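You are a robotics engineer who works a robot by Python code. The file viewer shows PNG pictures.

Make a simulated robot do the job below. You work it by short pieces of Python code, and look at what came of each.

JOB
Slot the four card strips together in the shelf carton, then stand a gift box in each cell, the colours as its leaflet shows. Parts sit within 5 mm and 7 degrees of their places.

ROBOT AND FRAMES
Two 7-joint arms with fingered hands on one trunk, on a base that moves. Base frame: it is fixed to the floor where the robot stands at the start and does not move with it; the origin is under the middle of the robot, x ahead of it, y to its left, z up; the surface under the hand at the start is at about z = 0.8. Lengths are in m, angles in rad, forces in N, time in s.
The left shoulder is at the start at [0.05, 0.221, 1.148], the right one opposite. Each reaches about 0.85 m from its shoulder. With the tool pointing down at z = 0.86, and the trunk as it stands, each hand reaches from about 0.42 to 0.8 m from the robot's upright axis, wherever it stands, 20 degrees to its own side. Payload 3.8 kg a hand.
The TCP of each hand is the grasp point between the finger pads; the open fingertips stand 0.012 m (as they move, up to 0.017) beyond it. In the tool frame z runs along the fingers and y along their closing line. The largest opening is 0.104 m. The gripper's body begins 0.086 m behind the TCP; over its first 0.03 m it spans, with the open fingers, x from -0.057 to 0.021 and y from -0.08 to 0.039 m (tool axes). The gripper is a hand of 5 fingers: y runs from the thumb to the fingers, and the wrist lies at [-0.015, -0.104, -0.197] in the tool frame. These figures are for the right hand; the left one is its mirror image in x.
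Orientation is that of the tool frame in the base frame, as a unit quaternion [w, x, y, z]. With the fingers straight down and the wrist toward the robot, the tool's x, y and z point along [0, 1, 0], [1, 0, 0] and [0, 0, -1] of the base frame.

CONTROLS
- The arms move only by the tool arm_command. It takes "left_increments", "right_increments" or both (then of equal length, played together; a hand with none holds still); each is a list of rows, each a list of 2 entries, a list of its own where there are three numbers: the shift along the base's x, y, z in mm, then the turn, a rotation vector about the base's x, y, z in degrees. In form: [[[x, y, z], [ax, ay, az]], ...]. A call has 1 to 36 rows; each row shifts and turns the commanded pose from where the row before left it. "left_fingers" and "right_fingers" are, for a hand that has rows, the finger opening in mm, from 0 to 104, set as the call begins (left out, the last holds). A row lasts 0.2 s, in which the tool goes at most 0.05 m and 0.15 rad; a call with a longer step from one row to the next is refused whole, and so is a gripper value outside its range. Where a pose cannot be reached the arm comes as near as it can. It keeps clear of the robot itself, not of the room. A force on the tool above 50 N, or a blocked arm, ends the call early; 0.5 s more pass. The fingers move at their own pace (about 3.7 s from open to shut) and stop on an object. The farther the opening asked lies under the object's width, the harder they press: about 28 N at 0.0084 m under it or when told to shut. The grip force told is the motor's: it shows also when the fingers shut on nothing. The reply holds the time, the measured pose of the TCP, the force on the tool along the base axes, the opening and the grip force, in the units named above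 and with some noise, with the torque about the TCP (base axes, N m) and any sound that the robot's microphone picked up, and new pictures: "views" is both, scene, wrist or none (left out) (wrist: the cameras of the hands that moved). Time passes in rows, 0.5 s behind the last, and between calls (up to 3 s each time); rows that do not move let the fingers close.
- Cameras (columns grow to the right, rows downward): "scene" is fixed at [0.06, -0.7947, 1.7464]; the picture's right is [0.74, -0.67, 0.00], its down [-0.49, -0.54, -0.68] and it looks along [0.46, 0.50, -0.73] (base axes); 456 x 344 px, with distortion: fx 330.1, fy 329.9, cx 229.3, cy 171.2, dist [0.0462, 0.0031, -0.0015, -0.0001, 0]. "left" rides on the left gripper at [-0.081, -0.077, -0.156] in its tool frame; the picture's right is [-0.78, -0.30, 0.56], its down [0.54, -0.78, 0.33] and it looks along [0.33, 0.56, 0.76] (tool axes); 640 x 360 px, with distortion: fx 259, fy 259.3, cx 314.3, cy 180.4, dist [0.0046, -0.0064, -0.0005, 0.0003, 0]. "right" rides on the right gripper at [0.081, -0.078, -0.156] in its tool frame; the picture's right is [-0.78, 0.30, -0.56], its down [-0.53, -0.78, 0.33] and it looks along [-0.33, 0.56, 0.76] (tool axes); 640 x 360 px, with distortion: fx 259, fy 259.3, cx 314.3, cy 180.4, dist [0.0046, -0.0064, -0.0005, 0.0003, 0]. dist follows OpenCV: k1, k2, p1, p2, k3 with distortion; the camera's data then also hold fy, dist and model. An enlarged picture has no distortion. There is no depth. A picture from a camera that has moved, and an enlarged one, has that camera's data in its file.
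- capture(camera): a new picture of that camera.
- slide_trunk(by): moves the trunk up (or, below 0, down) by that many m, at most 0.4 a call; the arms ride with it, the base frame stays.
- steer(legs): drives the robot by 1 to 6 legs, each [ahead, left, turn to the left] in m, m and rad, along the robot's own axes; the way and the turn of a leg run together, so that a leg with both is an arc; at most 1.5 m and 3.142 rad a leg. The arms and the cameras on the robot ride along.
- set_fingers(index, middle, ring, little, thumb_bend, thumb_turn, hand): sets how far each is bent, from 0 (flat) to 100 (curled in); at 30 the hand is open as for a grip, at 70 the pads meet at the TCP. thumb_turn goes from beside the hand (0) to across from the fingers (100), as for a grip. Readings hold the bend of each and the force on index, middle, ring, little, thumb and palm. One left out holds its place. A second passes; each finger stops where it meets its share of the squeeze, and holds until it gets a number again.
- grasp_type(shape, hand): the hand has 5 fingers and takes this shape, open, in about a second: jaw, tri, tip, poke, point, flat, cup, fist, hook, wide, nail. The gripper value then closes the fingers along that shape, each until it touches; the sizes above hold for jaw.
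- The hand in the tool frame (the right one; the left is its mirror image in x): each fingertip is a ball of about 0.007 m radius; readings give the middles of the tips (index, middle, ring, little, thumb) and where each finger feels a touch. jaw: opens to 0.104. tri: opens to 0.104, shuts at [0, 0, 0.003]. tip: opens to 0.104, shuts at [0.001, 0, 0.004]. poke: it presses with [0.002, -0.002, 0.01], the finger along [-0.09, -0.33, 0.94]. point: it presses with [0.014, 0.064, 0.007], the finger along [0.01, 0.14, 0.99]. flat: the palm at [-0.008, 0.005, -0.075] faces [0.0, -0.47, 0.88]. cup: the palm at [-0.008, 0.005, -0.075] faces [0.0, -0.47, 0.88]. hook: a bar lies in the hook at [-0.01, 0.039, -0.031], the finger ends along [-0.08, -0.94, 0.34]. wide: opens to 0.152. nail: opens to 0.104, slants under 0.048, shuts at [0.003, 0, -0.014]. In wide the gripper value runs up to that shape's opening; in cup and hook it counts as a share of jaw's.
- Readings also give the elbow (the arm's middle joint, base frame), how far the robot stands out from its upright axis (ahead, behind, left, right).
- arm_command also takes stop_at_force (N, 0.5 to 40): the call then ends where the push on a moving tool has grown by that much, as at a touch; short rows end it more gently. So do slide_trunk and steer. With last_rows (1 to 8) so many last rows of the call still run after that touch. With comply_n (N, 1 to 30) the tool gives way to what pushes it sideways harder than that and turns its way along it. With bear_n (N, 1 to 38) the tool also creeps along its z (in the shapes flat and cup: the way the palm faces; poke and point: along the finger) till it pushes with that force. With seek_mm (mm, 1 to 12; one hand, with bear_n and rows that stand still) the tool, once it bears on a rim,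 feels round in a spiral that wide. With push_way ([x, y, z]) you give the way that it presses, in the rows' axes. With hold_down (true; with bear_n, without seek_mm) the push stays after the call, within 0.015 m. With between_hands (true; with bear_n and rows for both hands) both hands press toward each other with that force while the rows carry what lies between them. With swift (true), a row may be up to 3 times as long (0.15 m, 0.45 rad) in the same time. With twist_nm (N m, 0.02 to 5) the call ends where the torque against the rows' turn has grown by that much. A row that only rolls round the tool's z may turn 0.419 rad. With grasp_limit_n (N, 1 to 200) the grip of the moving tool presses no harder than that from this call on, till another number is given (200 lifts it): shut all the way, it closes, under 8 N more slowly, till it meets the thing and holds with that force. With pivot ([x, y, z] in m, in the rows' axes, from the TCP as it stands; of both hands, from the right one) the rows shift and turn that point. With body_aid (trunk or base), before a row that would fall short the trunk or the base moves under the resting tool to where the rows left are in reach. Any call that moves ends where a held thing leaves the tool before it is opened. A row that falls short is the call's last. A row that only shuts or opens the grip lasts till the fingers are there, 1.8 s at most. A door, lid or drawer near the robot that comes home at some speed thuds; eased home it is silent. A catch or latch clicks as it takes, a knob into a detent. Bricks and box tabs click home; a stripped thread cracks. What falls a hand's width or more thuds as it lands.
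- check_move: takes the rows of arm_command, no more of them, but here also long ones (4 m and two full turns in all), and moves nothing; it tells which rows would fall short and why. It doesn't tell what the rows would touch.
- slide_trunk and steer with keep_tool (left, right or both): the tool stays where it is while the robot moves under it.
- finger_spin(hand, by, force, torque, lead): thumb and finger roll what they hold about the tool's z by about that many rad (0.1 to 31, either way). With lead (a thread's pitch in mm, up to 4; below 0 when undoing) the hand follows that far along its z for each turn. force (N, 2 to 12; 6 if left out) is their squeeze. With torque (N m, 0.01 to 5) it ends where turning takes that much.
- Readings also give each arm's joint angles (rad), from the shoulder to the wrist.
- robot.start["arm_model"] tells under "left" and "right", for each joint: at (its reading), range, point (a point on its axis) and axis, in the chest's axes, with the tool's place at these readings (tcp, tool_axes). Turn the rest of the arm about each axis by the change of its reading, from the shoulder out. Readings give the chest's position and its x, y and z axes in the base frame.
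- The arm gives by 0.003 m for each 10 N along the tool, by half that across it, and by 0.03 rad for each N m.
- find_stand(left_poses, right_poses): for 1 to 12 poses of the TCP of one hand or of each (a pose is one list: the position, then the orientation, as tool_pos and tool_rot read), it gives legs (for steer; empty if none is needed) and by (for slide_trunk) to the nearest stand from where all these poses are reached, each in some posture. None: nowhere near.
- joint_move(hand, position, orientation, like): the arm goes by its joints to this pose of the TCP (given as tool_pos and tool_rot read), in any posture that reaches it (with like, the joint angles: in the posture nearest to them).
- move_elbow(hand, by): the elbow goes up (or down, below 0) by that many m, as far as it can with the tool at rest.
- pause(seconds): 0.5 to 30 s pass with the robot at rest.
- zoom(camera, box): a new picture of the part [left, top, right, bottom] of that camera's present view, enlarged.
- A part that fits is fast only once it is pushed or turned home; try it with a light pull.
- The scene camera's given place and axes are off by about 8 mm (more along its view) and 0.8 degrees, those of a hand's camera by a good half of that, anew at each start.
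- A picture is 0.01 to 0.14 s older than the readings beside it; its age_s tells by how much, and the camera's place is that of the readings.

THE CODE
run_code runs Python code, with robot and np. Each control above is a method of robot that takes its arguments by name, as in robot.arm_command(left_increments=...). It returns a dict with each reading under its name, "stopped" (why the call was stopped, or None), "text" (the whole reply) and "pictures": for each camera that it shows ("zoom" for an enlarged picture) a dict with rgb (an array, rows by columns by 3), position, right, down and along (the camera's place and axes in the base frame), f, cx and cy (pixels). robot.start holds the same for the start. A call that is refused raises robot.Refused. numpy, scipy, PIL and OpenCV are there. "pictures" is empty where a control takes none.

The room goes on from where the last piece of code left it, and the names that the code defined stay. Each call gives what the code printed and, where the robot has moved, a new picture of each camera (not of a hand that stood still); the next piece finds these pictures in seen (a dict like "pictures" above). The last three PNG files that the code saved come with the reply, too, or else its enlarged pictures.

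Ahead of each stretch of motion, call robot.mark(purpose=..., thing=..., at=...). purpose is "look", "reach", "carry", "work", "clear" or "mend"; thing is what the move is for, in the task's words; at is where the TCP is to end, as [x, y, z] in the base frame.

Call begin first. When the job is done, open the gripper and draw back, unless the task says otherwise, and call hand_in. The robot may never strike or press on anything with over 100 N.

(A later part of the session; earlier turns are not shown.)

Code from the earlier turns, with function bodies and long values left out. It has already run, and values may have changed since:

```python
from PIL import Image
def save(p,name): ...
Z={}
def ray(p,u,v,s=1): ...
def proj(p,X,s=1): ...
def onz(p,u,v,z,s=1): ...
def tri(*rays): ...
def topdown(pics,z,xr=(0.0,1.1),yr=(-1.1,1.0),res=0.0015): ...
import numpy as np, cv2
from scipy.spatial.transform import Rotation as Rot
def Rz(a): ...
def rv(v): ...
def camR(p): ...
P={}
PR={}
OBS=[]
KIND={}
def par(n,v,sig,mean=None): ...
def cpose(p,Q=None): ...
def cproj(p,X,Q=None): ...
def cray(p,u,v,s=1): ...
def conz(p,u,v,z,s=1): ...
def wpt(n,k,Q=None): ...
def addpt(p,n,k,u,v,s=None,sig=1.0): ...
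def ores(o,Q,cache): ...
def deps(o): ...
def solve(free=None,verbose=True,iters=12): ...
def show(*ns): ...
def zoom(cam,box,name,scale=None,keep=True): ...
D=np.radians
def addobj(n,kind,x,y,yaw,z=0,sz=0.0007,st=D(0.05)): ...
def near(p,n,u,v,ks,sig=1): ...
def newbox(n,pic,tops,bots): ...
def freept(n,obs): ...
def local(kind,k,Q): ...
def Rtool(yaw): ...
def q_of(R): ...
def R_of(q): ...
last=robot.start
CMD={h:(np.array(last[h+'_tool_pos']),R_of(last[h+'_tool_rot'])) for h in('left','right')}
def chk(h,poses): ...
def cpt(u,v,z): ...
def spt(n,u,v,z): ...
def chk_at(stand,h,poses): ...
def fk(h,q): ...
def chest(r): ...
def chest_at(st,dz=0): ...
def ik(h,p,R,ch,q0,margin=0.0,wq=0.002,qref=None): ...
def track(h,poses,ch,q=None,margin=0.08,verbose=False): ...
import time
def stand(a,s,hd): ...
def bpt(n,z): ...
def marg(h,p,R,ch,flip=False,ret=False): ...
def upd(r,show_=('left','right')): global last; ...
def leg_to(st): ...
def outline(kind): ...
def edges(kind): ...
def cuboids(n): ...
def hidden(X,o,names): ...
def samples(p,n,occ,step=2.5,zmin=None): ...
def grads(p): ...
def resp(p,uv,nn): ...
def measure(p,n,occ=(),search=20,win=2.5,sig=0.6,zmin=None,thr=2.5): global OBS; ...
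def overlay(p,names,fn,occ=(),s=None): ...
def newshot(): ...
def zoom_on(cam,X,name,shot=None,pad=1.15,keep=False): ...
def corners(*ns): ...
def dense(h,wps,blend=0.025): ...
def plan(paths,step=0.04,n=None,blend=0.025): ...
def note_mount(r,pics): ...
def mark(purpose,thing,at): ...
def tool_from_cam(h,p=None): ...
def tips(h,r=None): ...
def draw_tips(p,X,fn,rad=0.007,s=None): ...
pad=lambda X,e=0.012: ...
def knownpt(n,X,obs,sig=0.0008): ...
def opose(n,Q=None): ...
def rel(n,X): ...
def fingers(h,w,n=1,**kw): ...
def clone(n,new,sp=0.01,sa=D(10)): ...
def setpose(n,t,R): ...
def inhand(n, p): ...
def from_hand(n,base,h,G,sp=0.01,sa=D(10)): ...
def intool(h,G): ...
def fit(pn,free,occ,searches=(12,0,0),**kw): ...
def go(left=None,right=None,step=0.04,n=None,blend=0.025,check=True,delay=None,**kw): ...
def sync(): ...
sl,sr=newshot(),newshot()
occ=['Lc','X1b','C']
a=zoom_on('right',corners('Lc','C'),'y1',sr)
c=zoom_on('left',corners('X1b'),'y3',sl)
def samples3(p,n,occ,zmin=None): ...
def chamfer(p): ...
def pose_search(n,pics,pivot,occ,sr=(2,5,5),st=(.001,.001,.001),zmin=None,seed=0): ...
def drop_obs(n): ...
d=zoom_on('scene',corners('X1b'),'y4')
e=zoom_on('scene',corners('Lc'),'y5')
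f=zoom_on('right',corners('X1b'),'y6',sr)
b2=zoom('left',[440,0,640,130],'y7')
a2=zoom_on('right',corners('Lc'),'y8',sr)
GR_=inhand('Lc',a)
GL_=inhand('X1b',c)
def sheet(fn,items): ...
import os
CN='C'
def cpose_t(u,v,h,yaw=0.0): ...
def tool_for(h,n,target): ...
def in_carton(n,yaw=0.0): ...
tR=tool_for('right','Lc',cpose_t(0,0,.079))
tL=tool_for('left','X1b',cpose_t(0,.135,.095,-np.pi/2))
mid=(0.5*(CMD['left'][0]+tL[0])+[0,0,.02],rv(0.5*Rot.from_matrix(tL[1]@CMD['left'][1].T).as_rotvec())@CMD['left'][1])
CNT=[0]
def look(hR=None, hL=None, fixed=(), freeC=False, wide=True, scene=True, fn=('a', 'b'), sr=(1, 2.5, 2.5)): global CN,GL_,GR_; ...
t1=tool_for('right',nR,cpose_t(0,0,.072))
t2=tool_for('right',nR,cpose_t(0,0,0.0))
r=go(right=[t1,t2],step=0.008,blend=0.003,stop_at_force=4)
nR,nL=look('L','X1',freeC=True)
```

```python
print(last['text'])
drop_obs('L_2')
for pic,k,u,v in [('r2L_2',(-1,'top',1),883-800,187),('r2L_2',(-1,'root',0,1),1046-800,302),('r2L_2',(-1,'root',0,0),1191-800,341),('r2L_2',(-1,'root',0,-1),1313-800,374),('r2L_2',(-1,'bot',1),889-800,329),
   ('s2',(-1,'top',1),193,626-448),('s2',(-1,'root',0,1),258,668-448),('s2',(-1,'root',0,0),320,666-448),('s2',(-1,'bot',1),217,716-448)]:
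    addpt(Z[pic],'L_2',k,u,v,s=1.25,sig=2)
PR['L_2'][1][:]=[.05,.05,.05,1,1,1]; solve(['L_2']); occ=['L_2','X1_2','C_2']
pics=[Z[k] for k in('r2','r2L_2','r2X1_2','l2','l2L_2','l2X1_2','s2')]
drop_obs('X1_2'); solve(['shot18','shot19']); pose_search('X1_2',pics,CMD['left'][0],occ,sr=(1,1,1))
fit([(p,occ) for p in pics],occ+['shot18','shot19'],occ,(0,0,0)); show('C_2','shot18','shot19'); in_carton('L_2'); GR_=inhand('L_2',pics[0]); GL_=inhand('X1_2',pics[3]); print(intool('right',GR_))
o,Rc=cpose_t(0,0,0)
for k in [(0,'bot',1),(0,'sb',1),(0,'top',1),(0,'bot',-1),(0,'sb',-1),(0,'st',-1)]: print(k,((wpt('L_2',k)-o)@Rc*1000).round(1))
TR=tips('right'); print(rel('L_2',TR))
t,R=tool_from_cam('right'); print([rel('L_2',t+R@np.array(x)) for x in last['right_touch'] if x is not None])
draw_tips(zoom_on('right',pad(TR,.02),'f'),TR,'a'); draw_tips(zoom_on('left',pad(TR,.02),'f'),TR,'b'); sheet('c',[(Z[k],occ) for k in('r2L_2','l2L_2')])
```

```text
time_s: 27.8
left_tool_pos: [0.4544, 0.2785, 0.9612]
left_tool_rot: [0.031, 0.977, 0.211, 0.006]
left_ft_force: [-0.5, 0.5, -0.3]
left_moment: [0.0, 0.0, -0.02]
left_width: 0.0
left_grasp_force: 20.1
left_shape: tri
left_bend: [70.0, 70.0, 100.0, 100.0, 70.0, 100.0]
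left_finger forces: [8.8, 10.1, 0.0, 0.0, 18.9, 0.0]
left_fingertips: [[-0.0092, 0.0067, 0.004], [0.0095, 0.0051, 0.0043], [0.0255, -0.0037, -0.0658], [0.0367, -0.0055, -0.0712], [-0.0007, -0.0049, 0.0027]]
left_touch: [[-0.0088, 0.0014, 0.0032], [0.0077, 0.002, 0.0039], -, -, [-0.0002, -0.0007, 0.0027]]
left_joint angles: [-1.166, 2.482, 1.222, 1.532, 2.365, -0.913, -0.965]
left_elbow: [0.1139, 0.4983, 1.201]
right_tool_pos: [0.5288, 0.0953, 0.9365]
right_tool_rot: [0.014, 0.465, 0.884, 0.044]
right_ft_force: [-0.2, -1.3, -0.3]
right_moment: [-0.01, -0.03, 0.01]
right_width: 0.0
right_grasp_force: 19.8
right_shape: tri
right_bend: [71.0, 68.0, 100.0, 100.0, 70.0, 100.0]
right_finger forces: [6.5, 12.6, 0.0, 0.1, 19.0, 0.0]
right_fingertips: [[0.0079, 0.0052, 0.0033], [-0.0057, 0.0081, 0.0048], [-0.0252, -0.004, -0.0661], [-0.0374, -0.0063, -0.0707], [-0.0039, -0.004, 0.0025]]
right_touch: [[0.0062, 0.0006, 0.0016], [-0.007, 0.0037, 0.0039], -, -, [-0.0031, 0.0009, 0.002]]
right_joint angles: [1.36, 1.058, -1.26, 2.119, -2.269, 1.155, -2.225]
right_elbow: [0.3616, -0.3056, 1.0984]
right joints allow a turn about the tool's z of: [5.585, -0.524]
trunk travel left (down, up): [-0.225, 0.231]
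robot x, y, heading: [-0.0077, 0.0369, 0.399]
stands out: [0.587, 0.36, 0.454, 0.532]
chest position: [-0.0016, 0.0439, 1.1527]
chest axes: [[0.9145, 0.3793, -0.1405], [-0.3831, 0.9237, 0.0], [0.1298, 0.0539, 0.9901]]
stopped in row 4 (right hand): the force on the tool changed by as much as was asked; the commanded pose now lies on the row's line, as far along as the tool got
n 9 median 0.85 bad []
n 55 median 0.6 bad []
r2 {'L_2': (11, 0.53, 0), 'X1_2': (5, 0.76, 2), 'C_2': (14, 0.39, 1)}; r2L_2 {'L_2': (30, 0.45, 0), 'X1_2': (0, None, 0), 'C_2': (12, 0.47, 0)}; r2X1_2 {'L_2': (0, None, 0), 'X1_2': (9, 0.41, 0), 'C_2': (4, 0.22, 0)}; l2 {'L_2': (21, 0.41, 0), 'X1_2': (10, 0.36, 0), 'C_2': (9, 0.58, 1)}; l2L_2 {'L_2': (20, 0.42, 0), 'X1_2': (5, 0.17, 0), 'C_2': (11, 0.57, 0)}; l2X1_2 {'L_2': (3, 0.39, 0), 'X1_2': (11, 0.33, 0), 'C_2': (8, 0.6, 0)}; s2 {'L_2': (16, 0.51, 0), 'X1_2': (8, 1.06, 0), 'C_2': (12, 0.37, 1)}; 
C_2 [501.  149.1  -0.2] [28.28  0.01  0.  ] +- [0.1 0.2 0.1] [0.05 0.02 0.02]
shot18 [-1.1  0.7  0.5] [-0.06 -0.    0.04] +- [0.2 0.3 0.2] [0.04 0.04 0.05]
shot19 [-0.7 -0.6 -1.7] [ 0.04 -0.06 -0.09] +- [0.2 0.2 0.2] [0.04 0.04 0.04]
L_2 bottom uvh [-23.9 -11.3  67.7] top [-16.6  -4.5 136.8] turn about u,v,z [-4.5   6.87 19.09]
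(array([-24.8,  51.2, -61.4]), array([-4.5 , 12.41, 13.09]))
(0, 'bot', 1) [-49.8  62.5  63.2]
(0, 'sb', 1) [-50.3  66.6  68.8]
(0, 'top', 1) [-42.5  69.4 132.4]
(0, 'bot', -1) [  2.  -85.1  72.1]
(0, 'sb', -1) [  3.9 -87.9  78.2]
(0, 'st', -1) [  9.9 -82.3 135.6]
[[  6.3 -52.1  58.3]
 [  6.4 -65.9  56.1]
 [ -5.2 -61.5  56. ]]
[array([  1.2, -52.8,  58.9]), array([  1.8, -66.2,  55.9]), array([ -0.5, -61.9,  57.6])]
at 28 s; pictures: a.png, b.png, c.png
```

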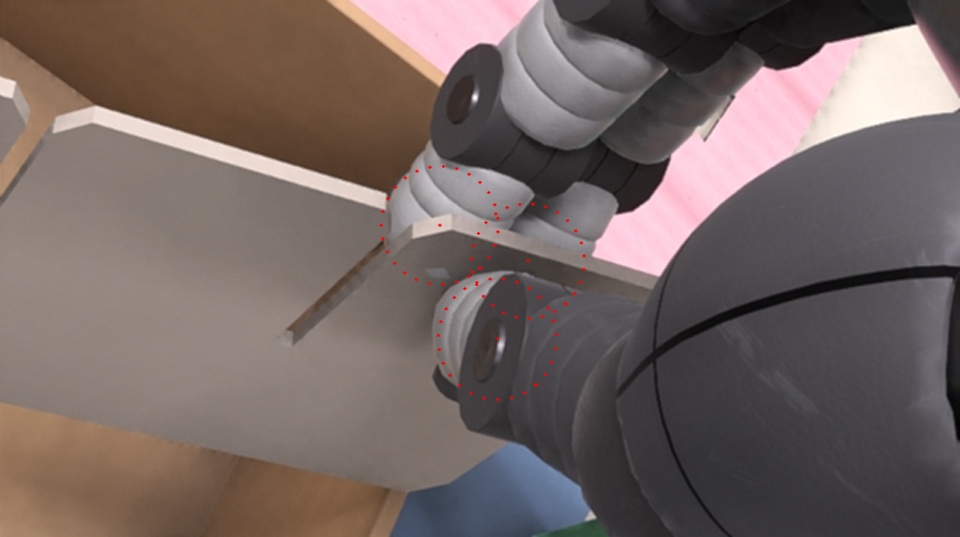

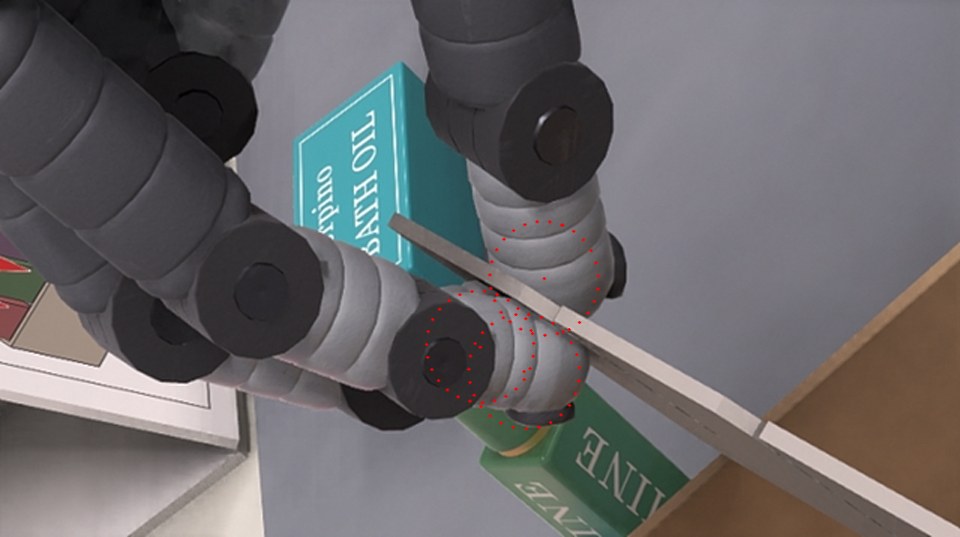

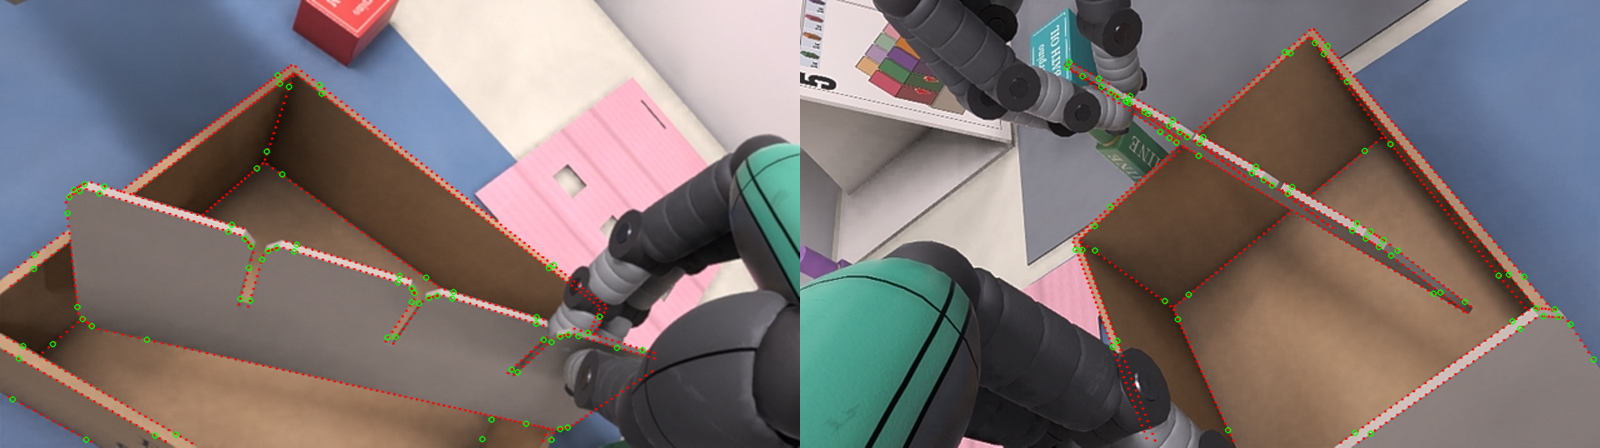

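```python
nR='L_2'; nL='X1_2'; CN='C_2'; CMD['right']=tool_from_cam('right')
def tpose(u,v,h,yaw=0,tilt=0):
    t,R=cpose_t(u,v,h,D(yaw)); return t,R@rv([0,D(tilt),0])
t0=(CMD['right'][0]+[0,0,.003],CMD['right'][1])
t1=tool_for('right',nR,tpose(-.024,-.0012,.073,19,6.5)); t2=tool_for('right',nR,tpose(-.024,-.0012,.0015,19,6.5))
mark('mend','long card strip',t2[0])
r=go(right=[t0,t1,t2],step=0.01,blend=0.004); print(r['right_fingertips'])
nR,nL=look('L','X1',freeC=True)
```

```text
t 30.4 stopped: None base [-0.0078, 0.0369, 0.399] []
right [0.5248, 0.1001, 0.8671] yaw 33.9 z [ 0.031  0.114 -0.993] F [-0.3, -0.8, -0.3] M [-0.03, 0.0, -0.03] w 0.0 g 20.2 [7.5, 11.1, 0.1, 0.0, 18.7, 0.0]
[[0.0084, 0.006, 0.0023], [-0.007, 0.0068, 0.004], [-0.0252, -0.004, -0.0661], [-0.0374, -0.0063, -0.0707], [-0.0011, -0.0042, 0.0021]]
search [0.36, 0.27]
r3 {'L_3': (13, 0.89, 2), 'X1_3': (4, 0.59, 0), 'C_3': (10, 0.57, 2)}; r3L_3 {'L_3': (20, 0.96, 0), 'X1_3': (0, None, 0), 'C_3': (7, 0.94, 0)}; r3X1_3 {'L_3': (13, 0.92, 2), 'X1_3': (4, 0.61, 0), 'C_3': (10, 0.57, 2)}; l3 {'L_3': (8, 0.2, 0), 'X1_3': (9, 0.34, 0), 'C_3': (8, 2.43, 3)}; l3L_3 {'L_3': (20, 0.36, 0), 'X1_3': (5, 0.25, 0), 'C_3': (6, 0.92, 1)}; l3X1_3 {'L_3': (9, 0.33, 0), 'X1_3': (11, 0.38, 0), 'C_3': (3, 1.11, 1)}; s3 {'L_3': (10, 1.1, 1), 'X1_3': (8, 1.09, 1), 'C_3': (4, 0.6, 1)}; 
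right in hand (array([-13.4,  54.3, -60.4]), array([-4.84,  9.15,  2.55]))
L_3 bottom uvh [-15.    3.1   3.9] top [-10.4   4.3  73.6] turn about u,v,z [-0.67  3.88  8.93]
left in hand (array([ -2.1, -21.9, -60.3]), array([0.28, 3.75, 4.21]))
X1_3 bottom uvh [ -2.2 135.1  95.8] top [ -2.2 135.1 165.7] turn about u,v,z [ 0.01 -0.    0.65]
C_3 [500.6 149.6  -0.3] [27.8   0.01  0.01] +- [0.2 0.3 0.1] [0.06 0.02 0.02]
shot20 [-0.7 -0.6 -0.6] [ 0.04 -0.06  0.01] +- [0.3 0.3 0.3] [0.05 0.04 0.05]
shot21 [ 0.3 -0.8 -1.2] [ 0.01 -0.01 -0.02] +- [0.3 0.2 0.2] [0.04 0.05 0.05]
at 30 s; pictures: scene, right, a.png, b.png
```

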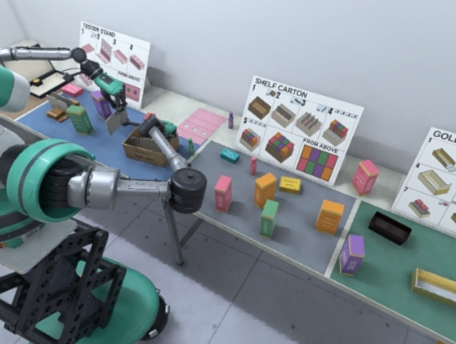

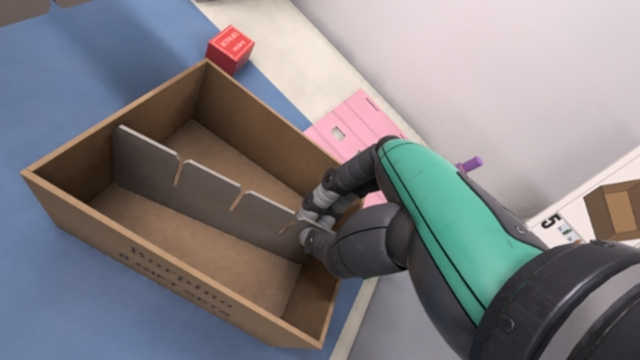

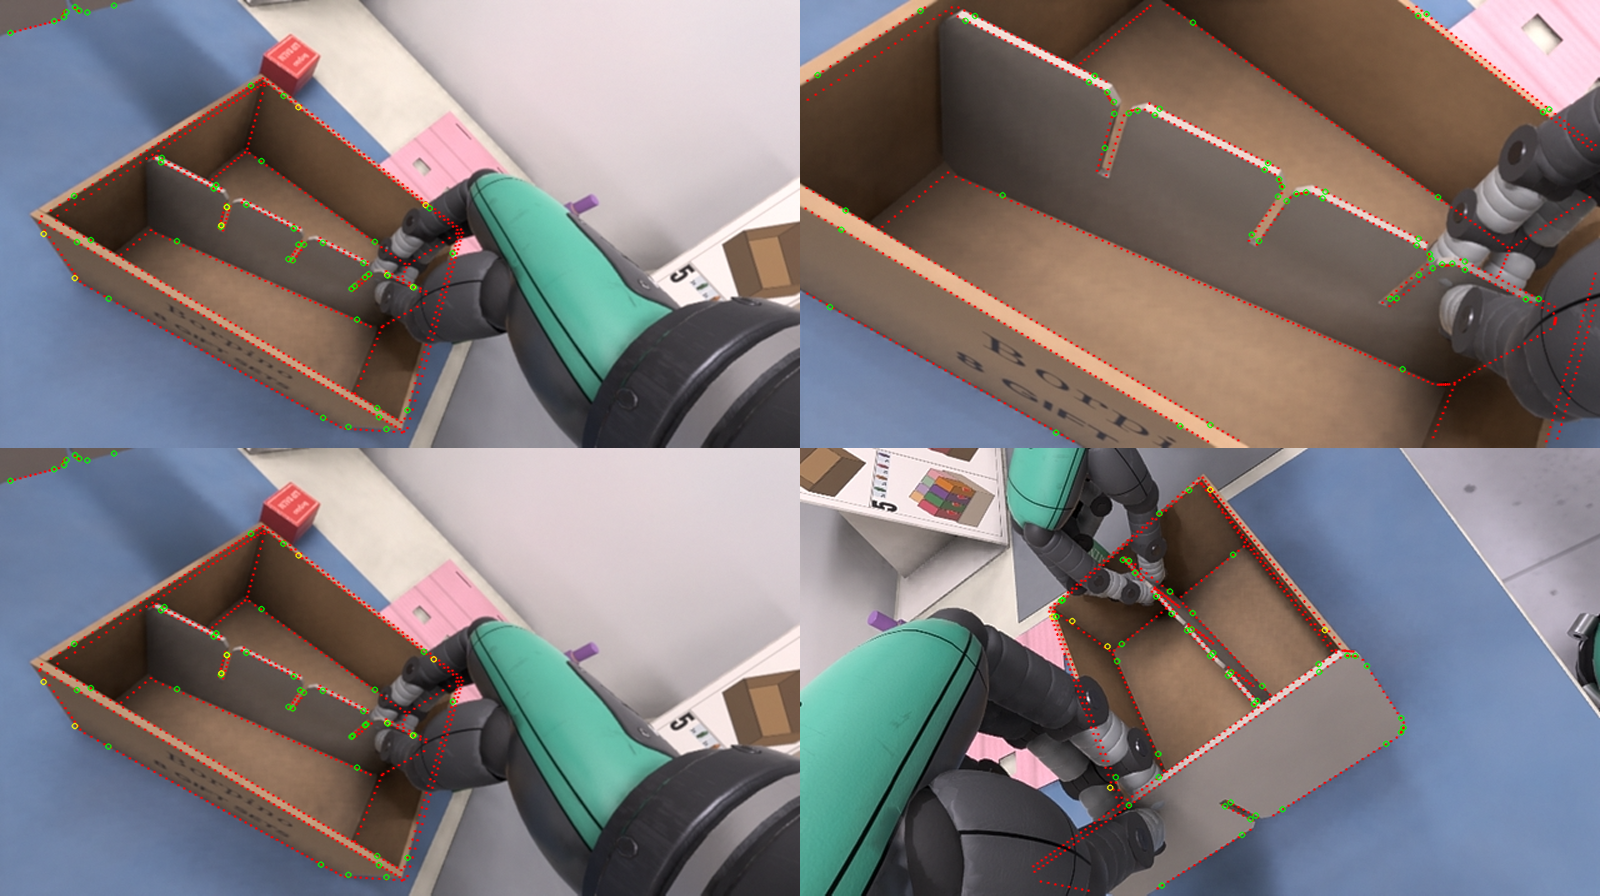

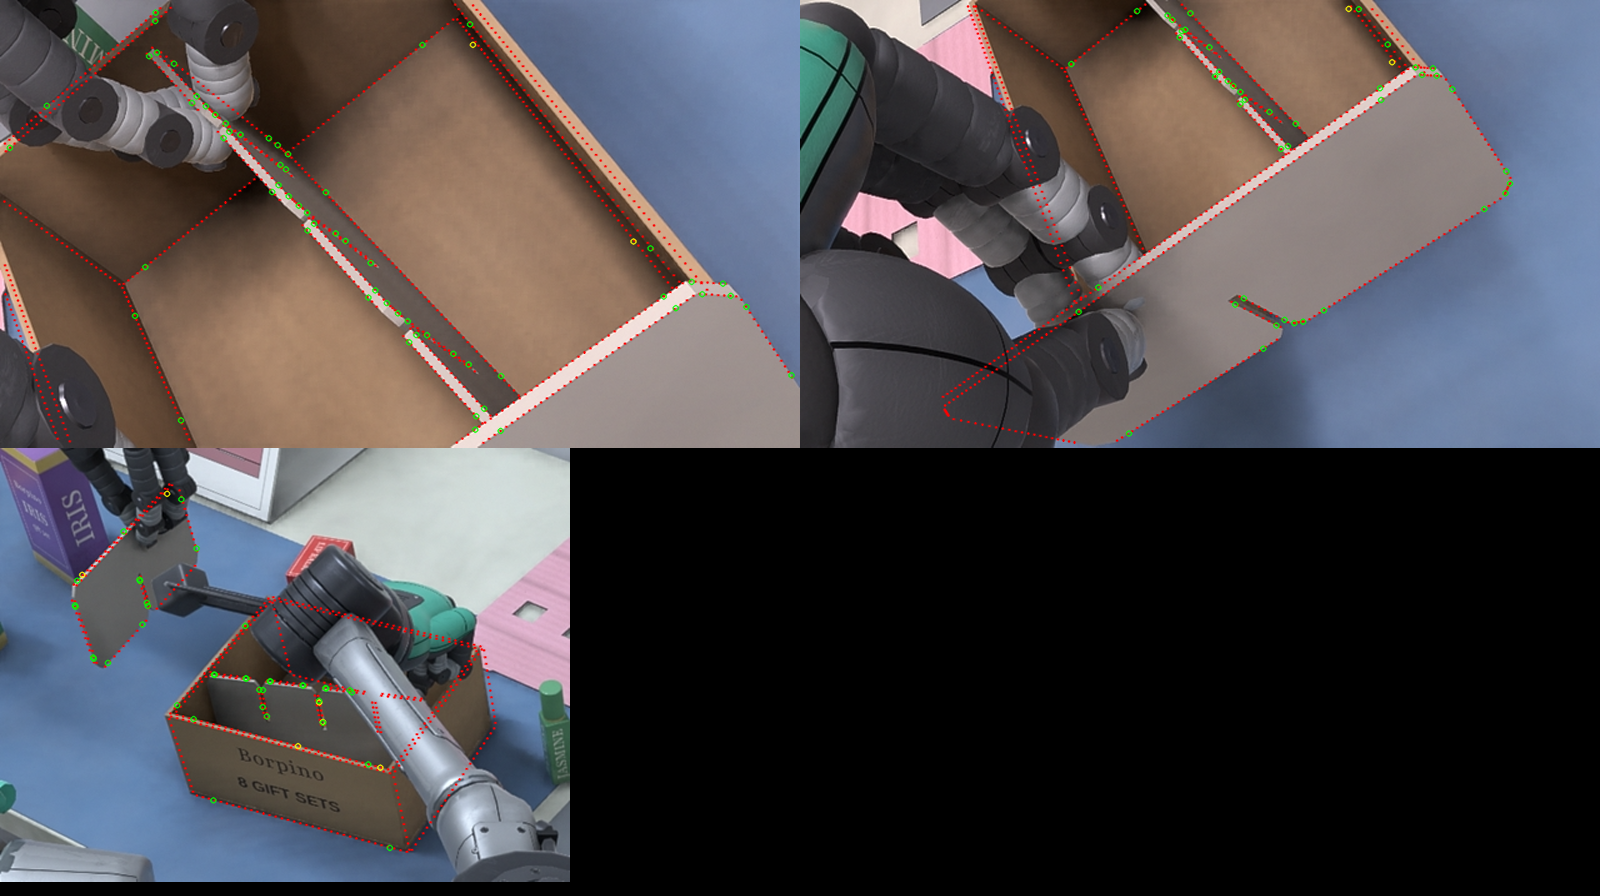

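```python
pics=[Z[k] for k in('r3','r3L_3','l3','l3L_3','l3X1_3','s3')]; occ=['L_3','X1_3','C_3']
for n in occ: drop_obs(n)
P['shot20'][:]=P['shot18']; P['shot21'][:]=0
PR['C_3'][1][:]=[.005,.005,.003,D(3),D(2),D(2)]
print(pose_search('C_3',pics,opose('C_3')[0],occ,sr=(.7,.7,1),st=(.002,.002,.001)),pose_search('L_3',pics,CMD['right'][0],occ,sr=(1,1,1)),pose_search('X1_3',pics,CMD['left'][0],occ,sr=(1,1,1)))
fit([(p,occ) for p in pics],occ+['shot20','shot21'],occ,(0,0,0)); show('C_2','C_3','shot20','shot21'); in_carton('L_3'); GR_=inhand('L_3',pics[0]); GL_=inhand('X1_3',pics[2]); print(intool('right',GR_),intool('left',GL_))
o,Rc=cpose_t(0,0,0)
for k in [(0,'sb',1),(0,'st',1),(0,'sb',-1),(0,'st',-1)]: print(k,((wpt('L_3',k)-o)@Rc*1000).round(1))
print(rel('C_3',tips('right')))
sheet('c',[(Z[k],occ) for k in('r3','r3L_3','l3L_3','s3')])
```

```text
0.3 0.23 0.26
r3 {'L_3': (14, 0.51, 1), 'X1_3': (4, 0.22, 0), 'C_3': (15, 0.58, 1)}; r3L_3 {'L_3': (26, 0.39, 0), 'X1_3': (0, None, 0), 'C_3': (10, 0.5, 0)}; l3 {'L_3': (9, 0.21, 0), 'X1_3': (9, 0.32, 0), 'C_3': (9, 0.38, 1)}; l3L_3 {'L_3': (19, 0.31, 0), 'X1_3': (5, 0.27, 0), 'C_3': (10, 0.48, 0)}; l3X1_3 {'L_3': (9, 0.32, 0), 'X1_3': (11, 0.33, 0), 'C_3': (8, 0.53, 0)}; s3 {'L_3': (11, 1.64, 0), 'X1_3': (8, 0.88, 1), 'C_3': (8, 0.35, 0)}; 
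C_2 [501.  149.1  -0.2] [28.28  0.01  0.  ] +- [0.1 0.2 0.1] [0.05 0.02 0.02]
C_3 [499.  152.1  -0.1] [27.75  0.04 -0.03] +- [0.2 0.3 0.3] [0.05 0.1  0.06]
shot20 [-0.8  1.  -0.1] [-0.07 -0.06  0.01] +- [0.3 0.4 0.3] [0.05 0.04 0.05]
shot21 [ 0.3 -0.7 -1.4] [ 0.03 -0.02  0.01] +- [0.3 0.2 0.3] [0.05 0.05 0.05]
L_3 bottom uvh [-13.2   0.6   0.6] top [-8.4  1.6 70.3] turn about u,v,z [-0.53  4.02  9.03]
(array([-12.1,  54.2, -63.6]), array([-4.69,  9.28,  2.59])) (array([ -3.5, -20.7, -61.1]), array([0.22, 3.8 , 4.25]))
(0, 'sb', 1) [-25.7  81.7   6.2]
(0, 'st', 1) [-21.7  82.5  64. ]
(0, 'sb', -1) [  0.1 -80.3   6.8]
(0, 'st', -1) [  4.1 -79.4  64.6]
[[  5.  -48.2  63.2]
 [  7.6 -63.2  60.4]
 [ -4.1 -58.7  61.7]]
at 30 s; pictures: c.png
```

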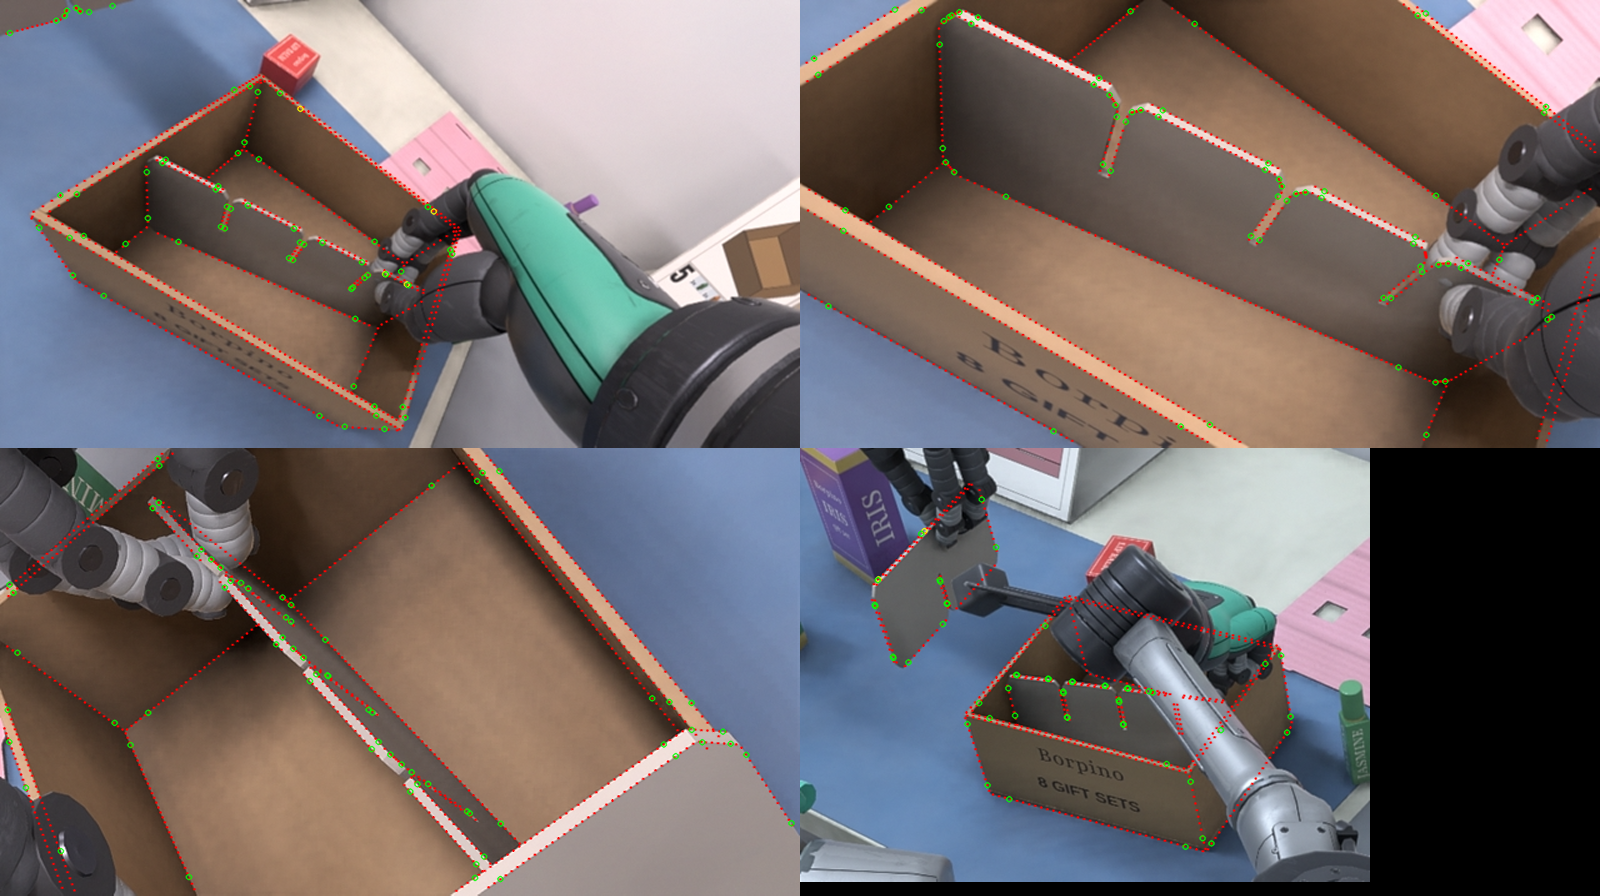

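```python
nR='L_3'; nL='X1_3'; P['C_3'][4:]=0
t1=tool_for('right',nR,tpose(-.0072,-.0003,.0006,5,2))
mark('mend','long card strip',t1[0])
r=go(right=[t1],n=4,right_fingers=0,grasp_limit_n=8); print(r['right_fingertips'])
def look(hR=None,hL=None,fixed=(),refit=(),freeC=True,scene=True,fn='a',sr=(1.5,3,4),cams=('right','left'),show_=None):
    global GR_,GL_,CN,PICS,OCC
    CNT[0]+=1; i=CNT[0]; sh={c:newshot() for c in cams}; held={}; out={}
    if scene: sh['scene']=None
    if hR: held['right']=out[hR]=from_hand('%s_%d'%(hR,i),hR,'right',GR_)
    if hL: held['left']=out[hL]=from_hand('%s_%d'%(hL,i),hL,'left',GL_)
    ref=[]
    for b in refit: out[b]=clone(NOW[b],'%s_%d'%(b,i),0.003,D(3)); ref.append(out[b])
    free=list(held.values())+ref+[s for s in sh.values() if s]
    if freeC:
        new='C_%d'%i; KIND[new]='carton'; par(new,np.r_[P[CN][:2],P['C'][2],P[CN][3],0,0],[.003,.003,.0001,D(2),D(.02),D(.02)]); CN=new; free.append(new)
    occ=list(held.values())+[NOW[b] for b in fixed]+ref+[CN]; pics=[]
    for cam,s in sh.items():
        pics.append(zoom_on(cam,corners(CN) if cam!='scene' else corners(*occ),'%s%d'%(cam[0],i),s,pad=1.03))
        for n in held.values():
            if cam!='scene': pics.append(zoom_on(cam,corners(n),'%s%d%s'%(cam[0],i,n),s,pad=1.08))
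    sc=[]
    if freeC:
        sc.append(pose_search(CN,pics,opose(CN)[0],occ,sr=(.001,.001,.7),st=(.0015,.0015,.00001)))
    sc+=[pose_search(n,pics,tool_from_cam(h)[0],occ,sr=sr) for h,n in held.items()]
    sc+=[pose_search(n,pics,opose(n)[0],occ,sr=(.3,1,1),st=(.001,.0006,.0005)) for n in ref]
    print('search',sc); fit([(p,occ) for p in pics],free,occ,(0,0,0))
    for h,n in held.items():
        G=inhand(n,robot.capture(camera=h)['pictures'][h]); print(h,'in hand',intool(h,G))
        if h=='right': GR_=G
        else: GL_=G
    for n in list(held.values())+ref: in_carton(n,-np.pi/2 if KIND[n]=='cross' else 0)
    show(CN,*[s for s in sh.values() if s]); NOW.update(out); PICS=pics; OCC=occ
    sheet(fn,[(pics[j],occ) for j in (show_ or range(len(pics)))])
def fit(pn,free,occ,searches=(12,0,0),**kw):
    for se in searches:
        for p,ns in pn:
            for n in ns: measure(p,n,occ,search=se,**kw)
        solve(free,verbose=False)
    ids={id(p) for p,_ in pn}
    print({n:(lambda e:(len(e),round(float(np.median(e)),2) if e else None,sum(x>3 for x in e)))([float(o['e']) for o in OBS if id(o['p']) in ids and o['n']==n and 'e' in o]) for n in dict.fromkeys(n for _,ns in pn for n in ns)})
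NOW={}
look('L','X1',show_=[1,4])
```

```text
t 31.7 stopped: None base [-0.0077, 0.0369, 0.399] []
right [0.5251, 0.1001, 0.8674] yaw 29.5 z [ 0.066  0.134 -0.989] F [0.2, -0.5, 0.2] M [-0.01, -0.01, 0.0] w 0.0 g 8.0 [4.3, 3.0, 0.0, 0.1, 7.4, 0.1]
[[0.0084, 0.0078, 0.0032], [-0.0089, 0.0043, 0.0028], [-0.0252, -0.004, -0.0661], [-0.0374, -0.0063, -0.0707], [0.0039, -0.0066, 0.003]]
search [0.49, 0.42, 0.2]
{'L_4': (100, 0.33, 3), 'X1_4': (42, 0.24, 1), 'C_4': (76, 0.56, 4)}
right in hand (array([  7.1,  56.1, -64.9]), array([ -4.53,   3.29, -11.38]))
left in hand (array([ -3.4, -21. , -61.2]), array([0.16, 3.82, 4.25]))
L_4 bottom uvh [12.3  0.9  1.9] top [ 8.  -0.1 71.6] turn about u,v,z [ 1.12 -3.46 -8.51]
X1_4 bottom uvh [ -3.4 130.4  94.8] top [ -3.3 130.3 164.7] turn about u,v,z [0.09 0.11 1.52]
C_4 [498.1 154.9  -0.2] [26.96  0.   -0.  ] +- [0.2 0.2 0.1] [0.05 0.02 0.02]
shot22 [ 0.5 -0.6 -1.7] [ 0.    0.01 -0.  ] +- [0.2 0.2 0.2] [0.04 0.04 0.04]
shot23 [-0.6  0.8  0.1] [-0.07 -0.06 -0.  ] +- [0.3 0.3 0.2] [0.04 0.04 0.05]
at 32 s; pictures: scene, right, a.png
```

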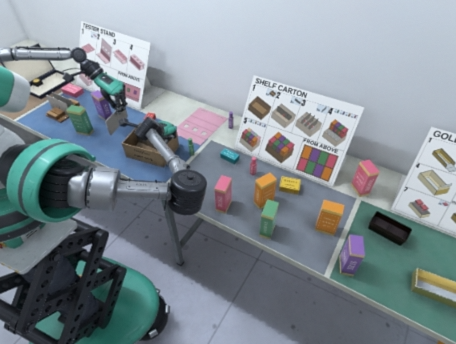

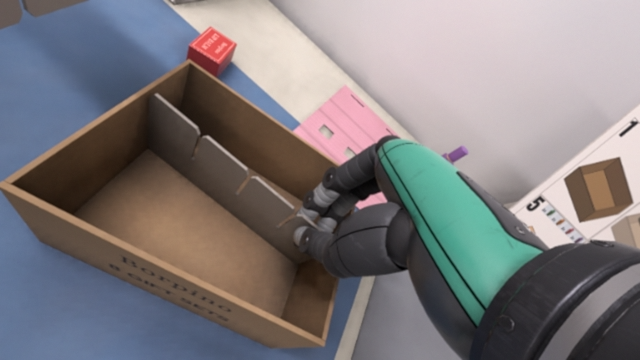

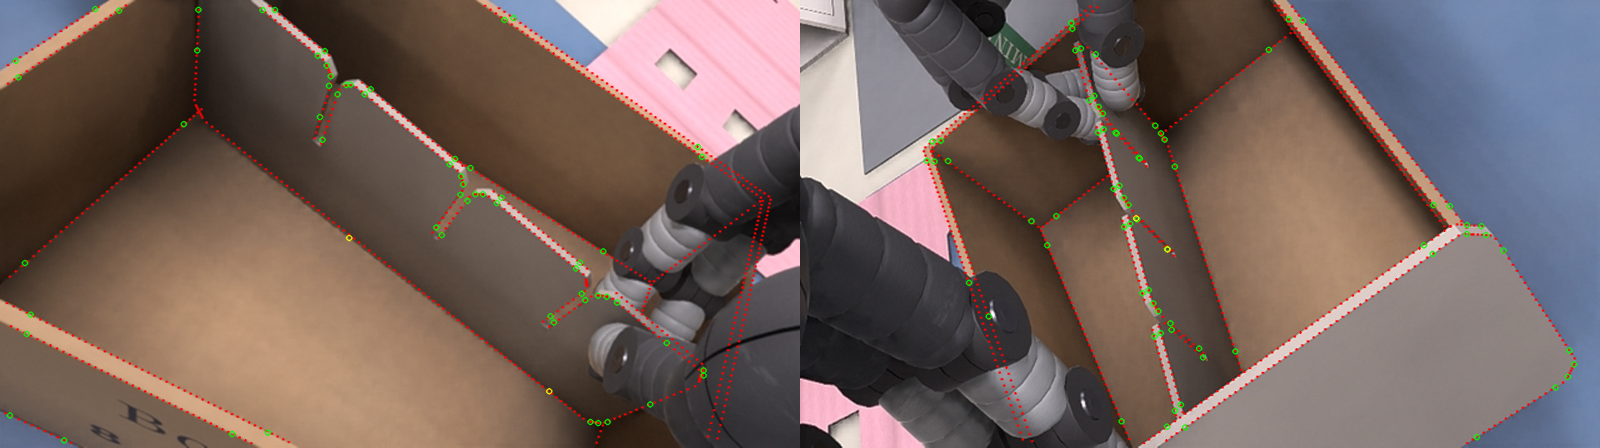

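```python
pitch=P['strip'][6]
t1=tool_for('right',NOW['L'],tpose(0,-.0003,.0012)); t2=tool_for('right',NOW['L'],tpose(0,-.0003,-.0003)); tL=tool_for('left',NOW['X1'],tpose(0,pitch,.079,-90))
mark('carry','long card strip and first cross strip',t2[0])
r=go(right=[t1,t2],left=[tL],n=7,blend=0.002); print(r['right_fingertips'],r['left_fingertips'],r['left_joint angles'])
look('L','X1',show_=[1,2,4,5])
```

```text
NOT MOVED: left hand would fall short: row 3, 4, 5, 6, 7 (row 3: joint 1, 2 at its end (1 is at the shoulder); short by 0.009 m and 0.0 rad; another posture of the arm reaches the last pose; with body_aid the robot looks for a place from which the rows are in reach)
left fingertips at the last pose, as now bent (base frame): [[0.494, 0.192, 0.942], [0.51, 0.2, 0.942], [0.519, 0.218, 1.012], [0.53, 0.224, 1.016], [0.498, 0.206, 0.943]]
right fingertips at the last pose, as now bent (base frame): [[0.527, 0.11, 0.863], [0.536, 0.094, 0.863], [0.539, 0.07, 0.93], [0.545, 0.059, 0.934], [0.52, 0.098, 0.863]]
Traceback (most recent call last):
  File "code35", line 5, in <module>
    r=go(right=[t1,t2],left=[tL],n=7,blend=0.002); print(r['right_fingertips'],r['left_fingertips'],r['left_joint angles'])
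  File "code24", line 10, in go
    if 'every row is in reach' not in t: print('NOT MOVED:',t); raise RuntimeError('reach')
                                                                ^^^^^^^^^^^^^^^^^^^^^^^^^^^
RuntimeError: reach
at 32 s; pictures: scene
```

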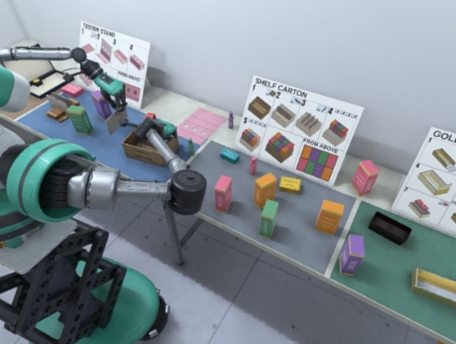

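```python
ch=chest(last); q0=np.array(last['left_joint angles']); p0,R0=CMD['left']
def wfk(h,q,ch): a,b,pts,_=fk(h,q); return ch[0]+ch[1]@a,ch[1]@b,ch[0]+pts@ch[1].T
def follow(h,q,p,R,ch,n=8):
    a,b,_=wfk(h,q,ch); w=Rot.from_matrix(R@b.T).as_rotvec()
    for i in range(1,n+1): q,e=ik(h,a+(p-a)*i/n,rv(w*i/n)@b,ch,q)
    return q,e
def jpath(h,qa,qb,ch):
    T=[wfk(h,qa+(qb-qa)*s,ch) for s in np.linspace(0,1,21)]; X=np.array([t[0] for t in T]); d=X[-1]-X[0]
    s=np.clip((X-X[0])@d/max(d@d,1e-9),0,1); dev=np.linalg.norm(X-X[0]-s[:,None]*d,axis=1).max()
    return dict(dev=round(dev,3),sink=round(min(X[0,2],X[-1,2])-X[:,2].min(),3),zmin=round(X[:,2].min(),3),length=round(np.linalg.norm(np.diff(X,axis=0),axis=1).sum(),3),tilt=round(max(np.degrees(np.arccos(-t[1][2,2])) for t in T)))
print(wfk('left',q0,ch)[2].round(3))
print('normal at slot',ik('left',*tL,ch,np.array([1.5,.5,-1.3,1.5,2.2,-1,-1.])))
t=time.time(); good=[]
for A in [(.23,.44,1.04),(.2,.5,1.04),(.25,.55,1.04),(.15,.55,1.04),(.2,.62,1.04),(.18,.4,1.04)]:
    for yw in(-60,-20):
        A=np.array(A); txt=chk('left',[(p0+[0,0,.06],R0),(A,Rtool(D(yw))),(p0+[0,0,.06],R0),tL])['text']; q,e=follow('left',q0,A,Rtool(D(yw)),ch)
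        print(A,yw,q.round(2),txt[:110].replace('\n',' '))
print(time.time()-t)
```

```text
[[-0.023  0.199  1.147]
 [-0.05   0.263  1.147]
 [-0.009  0.338  1.165]
 [ 0.114  0.501  1.202]
 [ 0.221  0.484  1.191]
 [ 0.421  0.394  1.152]
 [ 0.436  0.361  1.11 ]]
normal at slot (array([ 1.6395,  0.4276, -1.4987,  1.3582,  1.965 , -1.0448, -0.7659]), np.float64(8.905082881493081e-06))
[0.23 0.44 1.04] -60 [-0.82  1.6   1.23  2.04  2.22 -1.4  -0.92] left hand would fall short: row 4 (row 4: joint 1, 2 at its end (1 is at the shoulder); short by 0.073 m and 0
[0.23 0.44 1.04] -20 [-0.66  1.4   1.16  2.31  1.8  -1.27 -0.12] left hand would fall short: row 4 (row 4: joint 1, 2 at its end (1 is at the shoulder); short by 0.073 m and 0
[0.2  0.5  1.04] -60 [-0.84  1.51  1.26  1.92  2.21 -1.55 -1.06] left hand would fall short: row 4 (row 4: joint 1, 2 at its end (1 is at the shoulder); short by 0.072 m and 0
[0.2  0.5  1.04] -20 [-0.72  1.29  1.26  2.19  1.86 -1.37 -0.34] left hand would fall short: row 4 (row 4: joint 1, 2 at its end (1 is at the shoulder); short by 0.072 m and 0
[0.25 0.55 1.04] -60 [-0.89  1.72  1.22  1.61  2.27 -1.53 -1.21] left hand would fall short: row 4 (row 4: joint 1, 2 at its end (1 is at the shoulder); short by 0.07 m and 0.
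[0.25 0.55 1.04] -20 [-0.74  1.49  1.17  1.92  1.9  -1.28 -0.45] left hand would fall short: row 4 (row 4: joint 1, 2 at its end (1 is at the shoulder); short by 0.07 m and 0.
[0.15 0.55 1.04] -60 [-0.84  1.39  1.32  1.83  2.19 -1.71 -1.19] left hand would fall short: row 4 (row 4: joint 1, 2 at its end (1 is at the shoulder); short by 0.075 m and 0
[0.15 0.55 1.04] -20 [-0.78  1.17  1.37  2.09  1.9  -1.49 -0.54] left hand would fall short: row 4 (row 4: joint 1, 2 at its end (1 is at the shoulder); short by 0.075 m and 0
[0.2  0.62 1.04] -60 [-0.89  1.66  1.24  1.42  2.24 -1.7  -1.39] left hand would fall short: row 4 (row 4: joint 1, 2 at its end (1 is at the shoulder); short by 0.075 m and 0
[0.2  0.62 1.04] -20 [-0.78  1.41  1.26  1.74  1.94 -1.41 -0.68] left hand would fall short: row 4 (row 4: joint 1, 2 at its end (1 is at the shoulder); short by 0.075 m and 0
[0.18 0.4  1.04] -60 [-0.78  1.42  1.27  2.28  2.2  -1.44 -0.8 ] left hand would fall short: row 4 (row 4: joint 1, 2 at its end (1 is at the shoulder); short by 0.072 m and 0
[0.18 0.4  1.04] -20 [-0.64  1.22  1.25  2.51  1.82 -1.38 -0.05] left hand would fall short: row 4 (row 4: joint 1, 2 at its end (1 is at the shoulder); short by 0.072 m and 0
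5.91189432144165
at 32 s; pictures: scene
```

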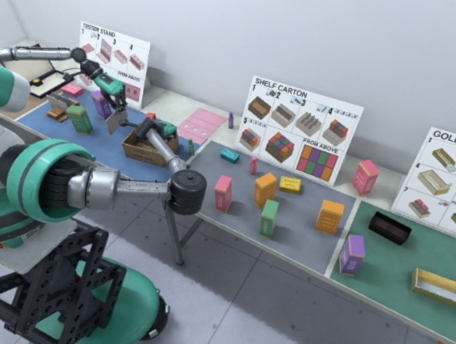

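```python
A1=np.array([.23,.42,1.05]); A0=np.array([p0[0],p0[1],1.05])
for fa in(0,.3,.5,.7,.9):
    qa,e=follow('left',q0,A0+fa*(A1-A0),R0,ch)
    for fb in(0,.3,.5,.7):
        qb,e2=ik('left',A0+fb*(A1-A0),R0,ch,np.array([1.8,.6+fb,-1.5,1.7,2.1,-1.3,-.9]))
        print(fa,fb,qa.round(2),round(e,3),qb.round(2),{k:float(v) for k,v in jpath('left',qa,qb,ch).items()})
```

```text
0 0 [-1.03  2.5   1.28  1.48  2.42 -1.06 -0.9 ] 0.0 [ 1.83  0.66 -1.47  1.48  2.12 -1.22 -0.76] {'dev': 0.422, 'sink': 0.045, 'zmin': 1.005, 'length': 0.929, 'tilt': 27.0}
0 0.3 [-1.03  2.5   1.28  1.48  2.42 -1.06 -0.9 ] 0.0 [ 1.83  0.93 -1.46  1.73  2.15 -1.23 -0.77] {'dev': 0.326, 'sink': 0.019, 'zmin': 1.031, 'length': 0.781, 'tilt': 20.0}
0 0.5 [-1.03  2.5   1.28  1.48  2.42 -1.06 -0.9 ] 0.0 [ 1.83  1.1  -1.45  1.85  2.19 -1.27 -0.8 ] {'dev': 0.271, 'sink': 0.008, 'zmin': 1.042, 'length': 0.706, 'tilt': 15.0}
0 0.7 [-1.03  2.5   1.28  1.48  2.42 -1.06 -0.9 ] 0.0 [ 1.84  1.27 -1.44  1.95  2.23 -1.31 -0.86] {'dev': 0.223, 'sink': 0.002, 'zmin': 1.048, 'length': 0.65, 'tilt': 14.0}
0.3 0 [-0.97  2.23  1.25  1.73  2.39 -1.09 -0.9 ] 0.0 [ 1.83  0.66 -1.47  1.48  2.12 -1.22 -0.76] {'dev': 0.288, 'sink': 0.04, 'zmin': 1.01, 'length': 0.688, 'tilt': 28.0}
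0.3 0.3 [-0.97  2.23  1.25  1.73  2.39 -1.09 -0.9 ] 0.0 [ 1.83  0.93 -1.46  1.73  2.15 -1.23 -0.77] {'dev': 0.26, 'sink': 0.018, 'zmin': 1.032, 'length': 0.55, 'tilt': 21.0}
0.3 0.5 [-0.97  2.23  1.25  1.73  2.39 -1.09 -0.9 ] 0.0 [ 1.83  1.1  -1.45  1.85  2.19 -1.27 -0.8 ] {'dev': 0.206, 'sink': 0.008, 'zmin': 1.041, 'length': 0.479, 'tilt': 16.0}
0.3 0.7 [-0.97  2.23  1.25  1.73  2.39 -1.09 -0.9 ] 0.0 [ 1.84  1.27 -1.44  1.95  2.23 -1.31 -0.86] {'dev': 0.159, 'sink': 0.003, 'zmin': 1.047, 'length': 0.428, 'tilt': 11.0}
0.5 0 [-0.93  2.06  1.24  1.85  2.37 -1.15 -0.91] 0.0 [ 1.83  0.66 -1.47  1.48  2.12 -1.22 -0.76] {'dev': 0.209, 'sink': 0.038, 'zmin': 1.012, 'length': 0.56, 'tilt': 29.0}
0.5 0.3 [-0.93  2.06  1.24  1.85  2.37 -1.15 -0.91] 0.0 [ 1.83  0.93 -1.46  1.73  2.15 -1.23 -0.77] {'dev': 0.183, 'sink': 0.017, 'zmin': 1.032, 'length': 0.425, 'tilt': 21.0}
0.5 0.5 [-0.93  2.06  1.24  1.85  2.37 -1.15 -0.91] 0.0 [ 1.83  1.1  -1.45  1.85  2.19 -1.27 -0.8 ] {'dev': 0.171, 'sink': 0.009, 'zmin': 1.041, 'length': 0.355, 'tilt': 16.0}
0.5 0.7 [-0.93  2.06  1.24  1.85  2.37 -1.15 -0.91] 0.0 [ 1.84  1.27 -1.44  1.95  2.23 -1.31 -0.86] {'dev': 0.124, 'sink': 0.004, 'zmin': 1.046, 'length': 0.303, 'tilt': 12.0}
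0.7 0 [-0.89  1.88  1.24  1.95  2.34 -1.23 -0.94] 0.0 [ 1.83  0.66 -1.47  1.48  2.12 -1.22 -0.76] {'dev': 0.142, 'sink': 0.035, 'zmin': 1.015, 'length': 0.462, 'tilt': 30.0}
0.7 0.3 [-0.89  1.88  1.24  1.95  2.34 -1.23 -0.94] 0.0 [ 1.83  0.93 -1.46  1.73  2.15 -1.23 -0.77] {'dev': 0.115, 'sink': 0.018, 'zmin': 1.032, 'length': 0.33, 'tilt': 22.0}
0.7 0.5 [-0.89  1.88  1.24  1.95  2.34 -1.23 -0.94] 0.0 [ 1.83  1.1  -1.45  1.85  2.19 -1.27 -0.8 ] {'dev': 0.103, 'sink': 0.01, 'zmin': 1.04, 'length': 0.257, 'tilt': 17.0}
0.7 0.7 [-0.89  1.88  1.24  1.95  2.34 -1.23 -0.94] 0.0 [ 1.84  1.27 -1.44  1.95  2.23 -1.31 -0.86] {'dev': 0.098, 'sink': 0.005, 'zmin': 1.045, 'length': 0.2, 'tilt': 12.0}
0.9 0 [-0.86  1.7   1.25  2.02  2.32 -1.34 -0.97] 0.0 [ 1.83  0.66 -1.47  1.48  2.12 -1.22 -0.76] {'dev': 0.089, 'sink': 0.034, 'zmin': 1.016, 'length': 0.4, 'tilt': 31.0}
0.9 0.3 [-0.86  1.7   1.25  2.02  2.32 -1.34 -0.97] 0.0 [ 1.83  0.93 -1.46  1.73  2.15 -1.23 -0.77] {'dev': 0.062, 'sink': 0.018, 'zmin': 1.032, 'length': 0.271, 'tilt': 23.0}
0.9 0.5 [-0.86  1.7   1.25  2.02  2.32 -1.34 -0.97] 0.0 [ 1.83  1.1  -1.45  1.85  2.19 -1.27 -0.8 ] {'dev': 0.049, 'sink': 0.011, 'zmin': 1.039, 'length': 0.196, 'tilt': 18.0}
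0.9 0.7 [-0.86  1.7   1.25  2.02  2.32 -1.34 -0.97] 0.0 [ 1.84  1.27 -1.44  1.95  2.23 -1.31 -0.86] {'dev': 0.04, 'sink': 0.006, 'zmin': 1.044, 'length': 0.129, 'tilt': 12.0}
at 32 s; pictures: none, as the robot has not moved
```

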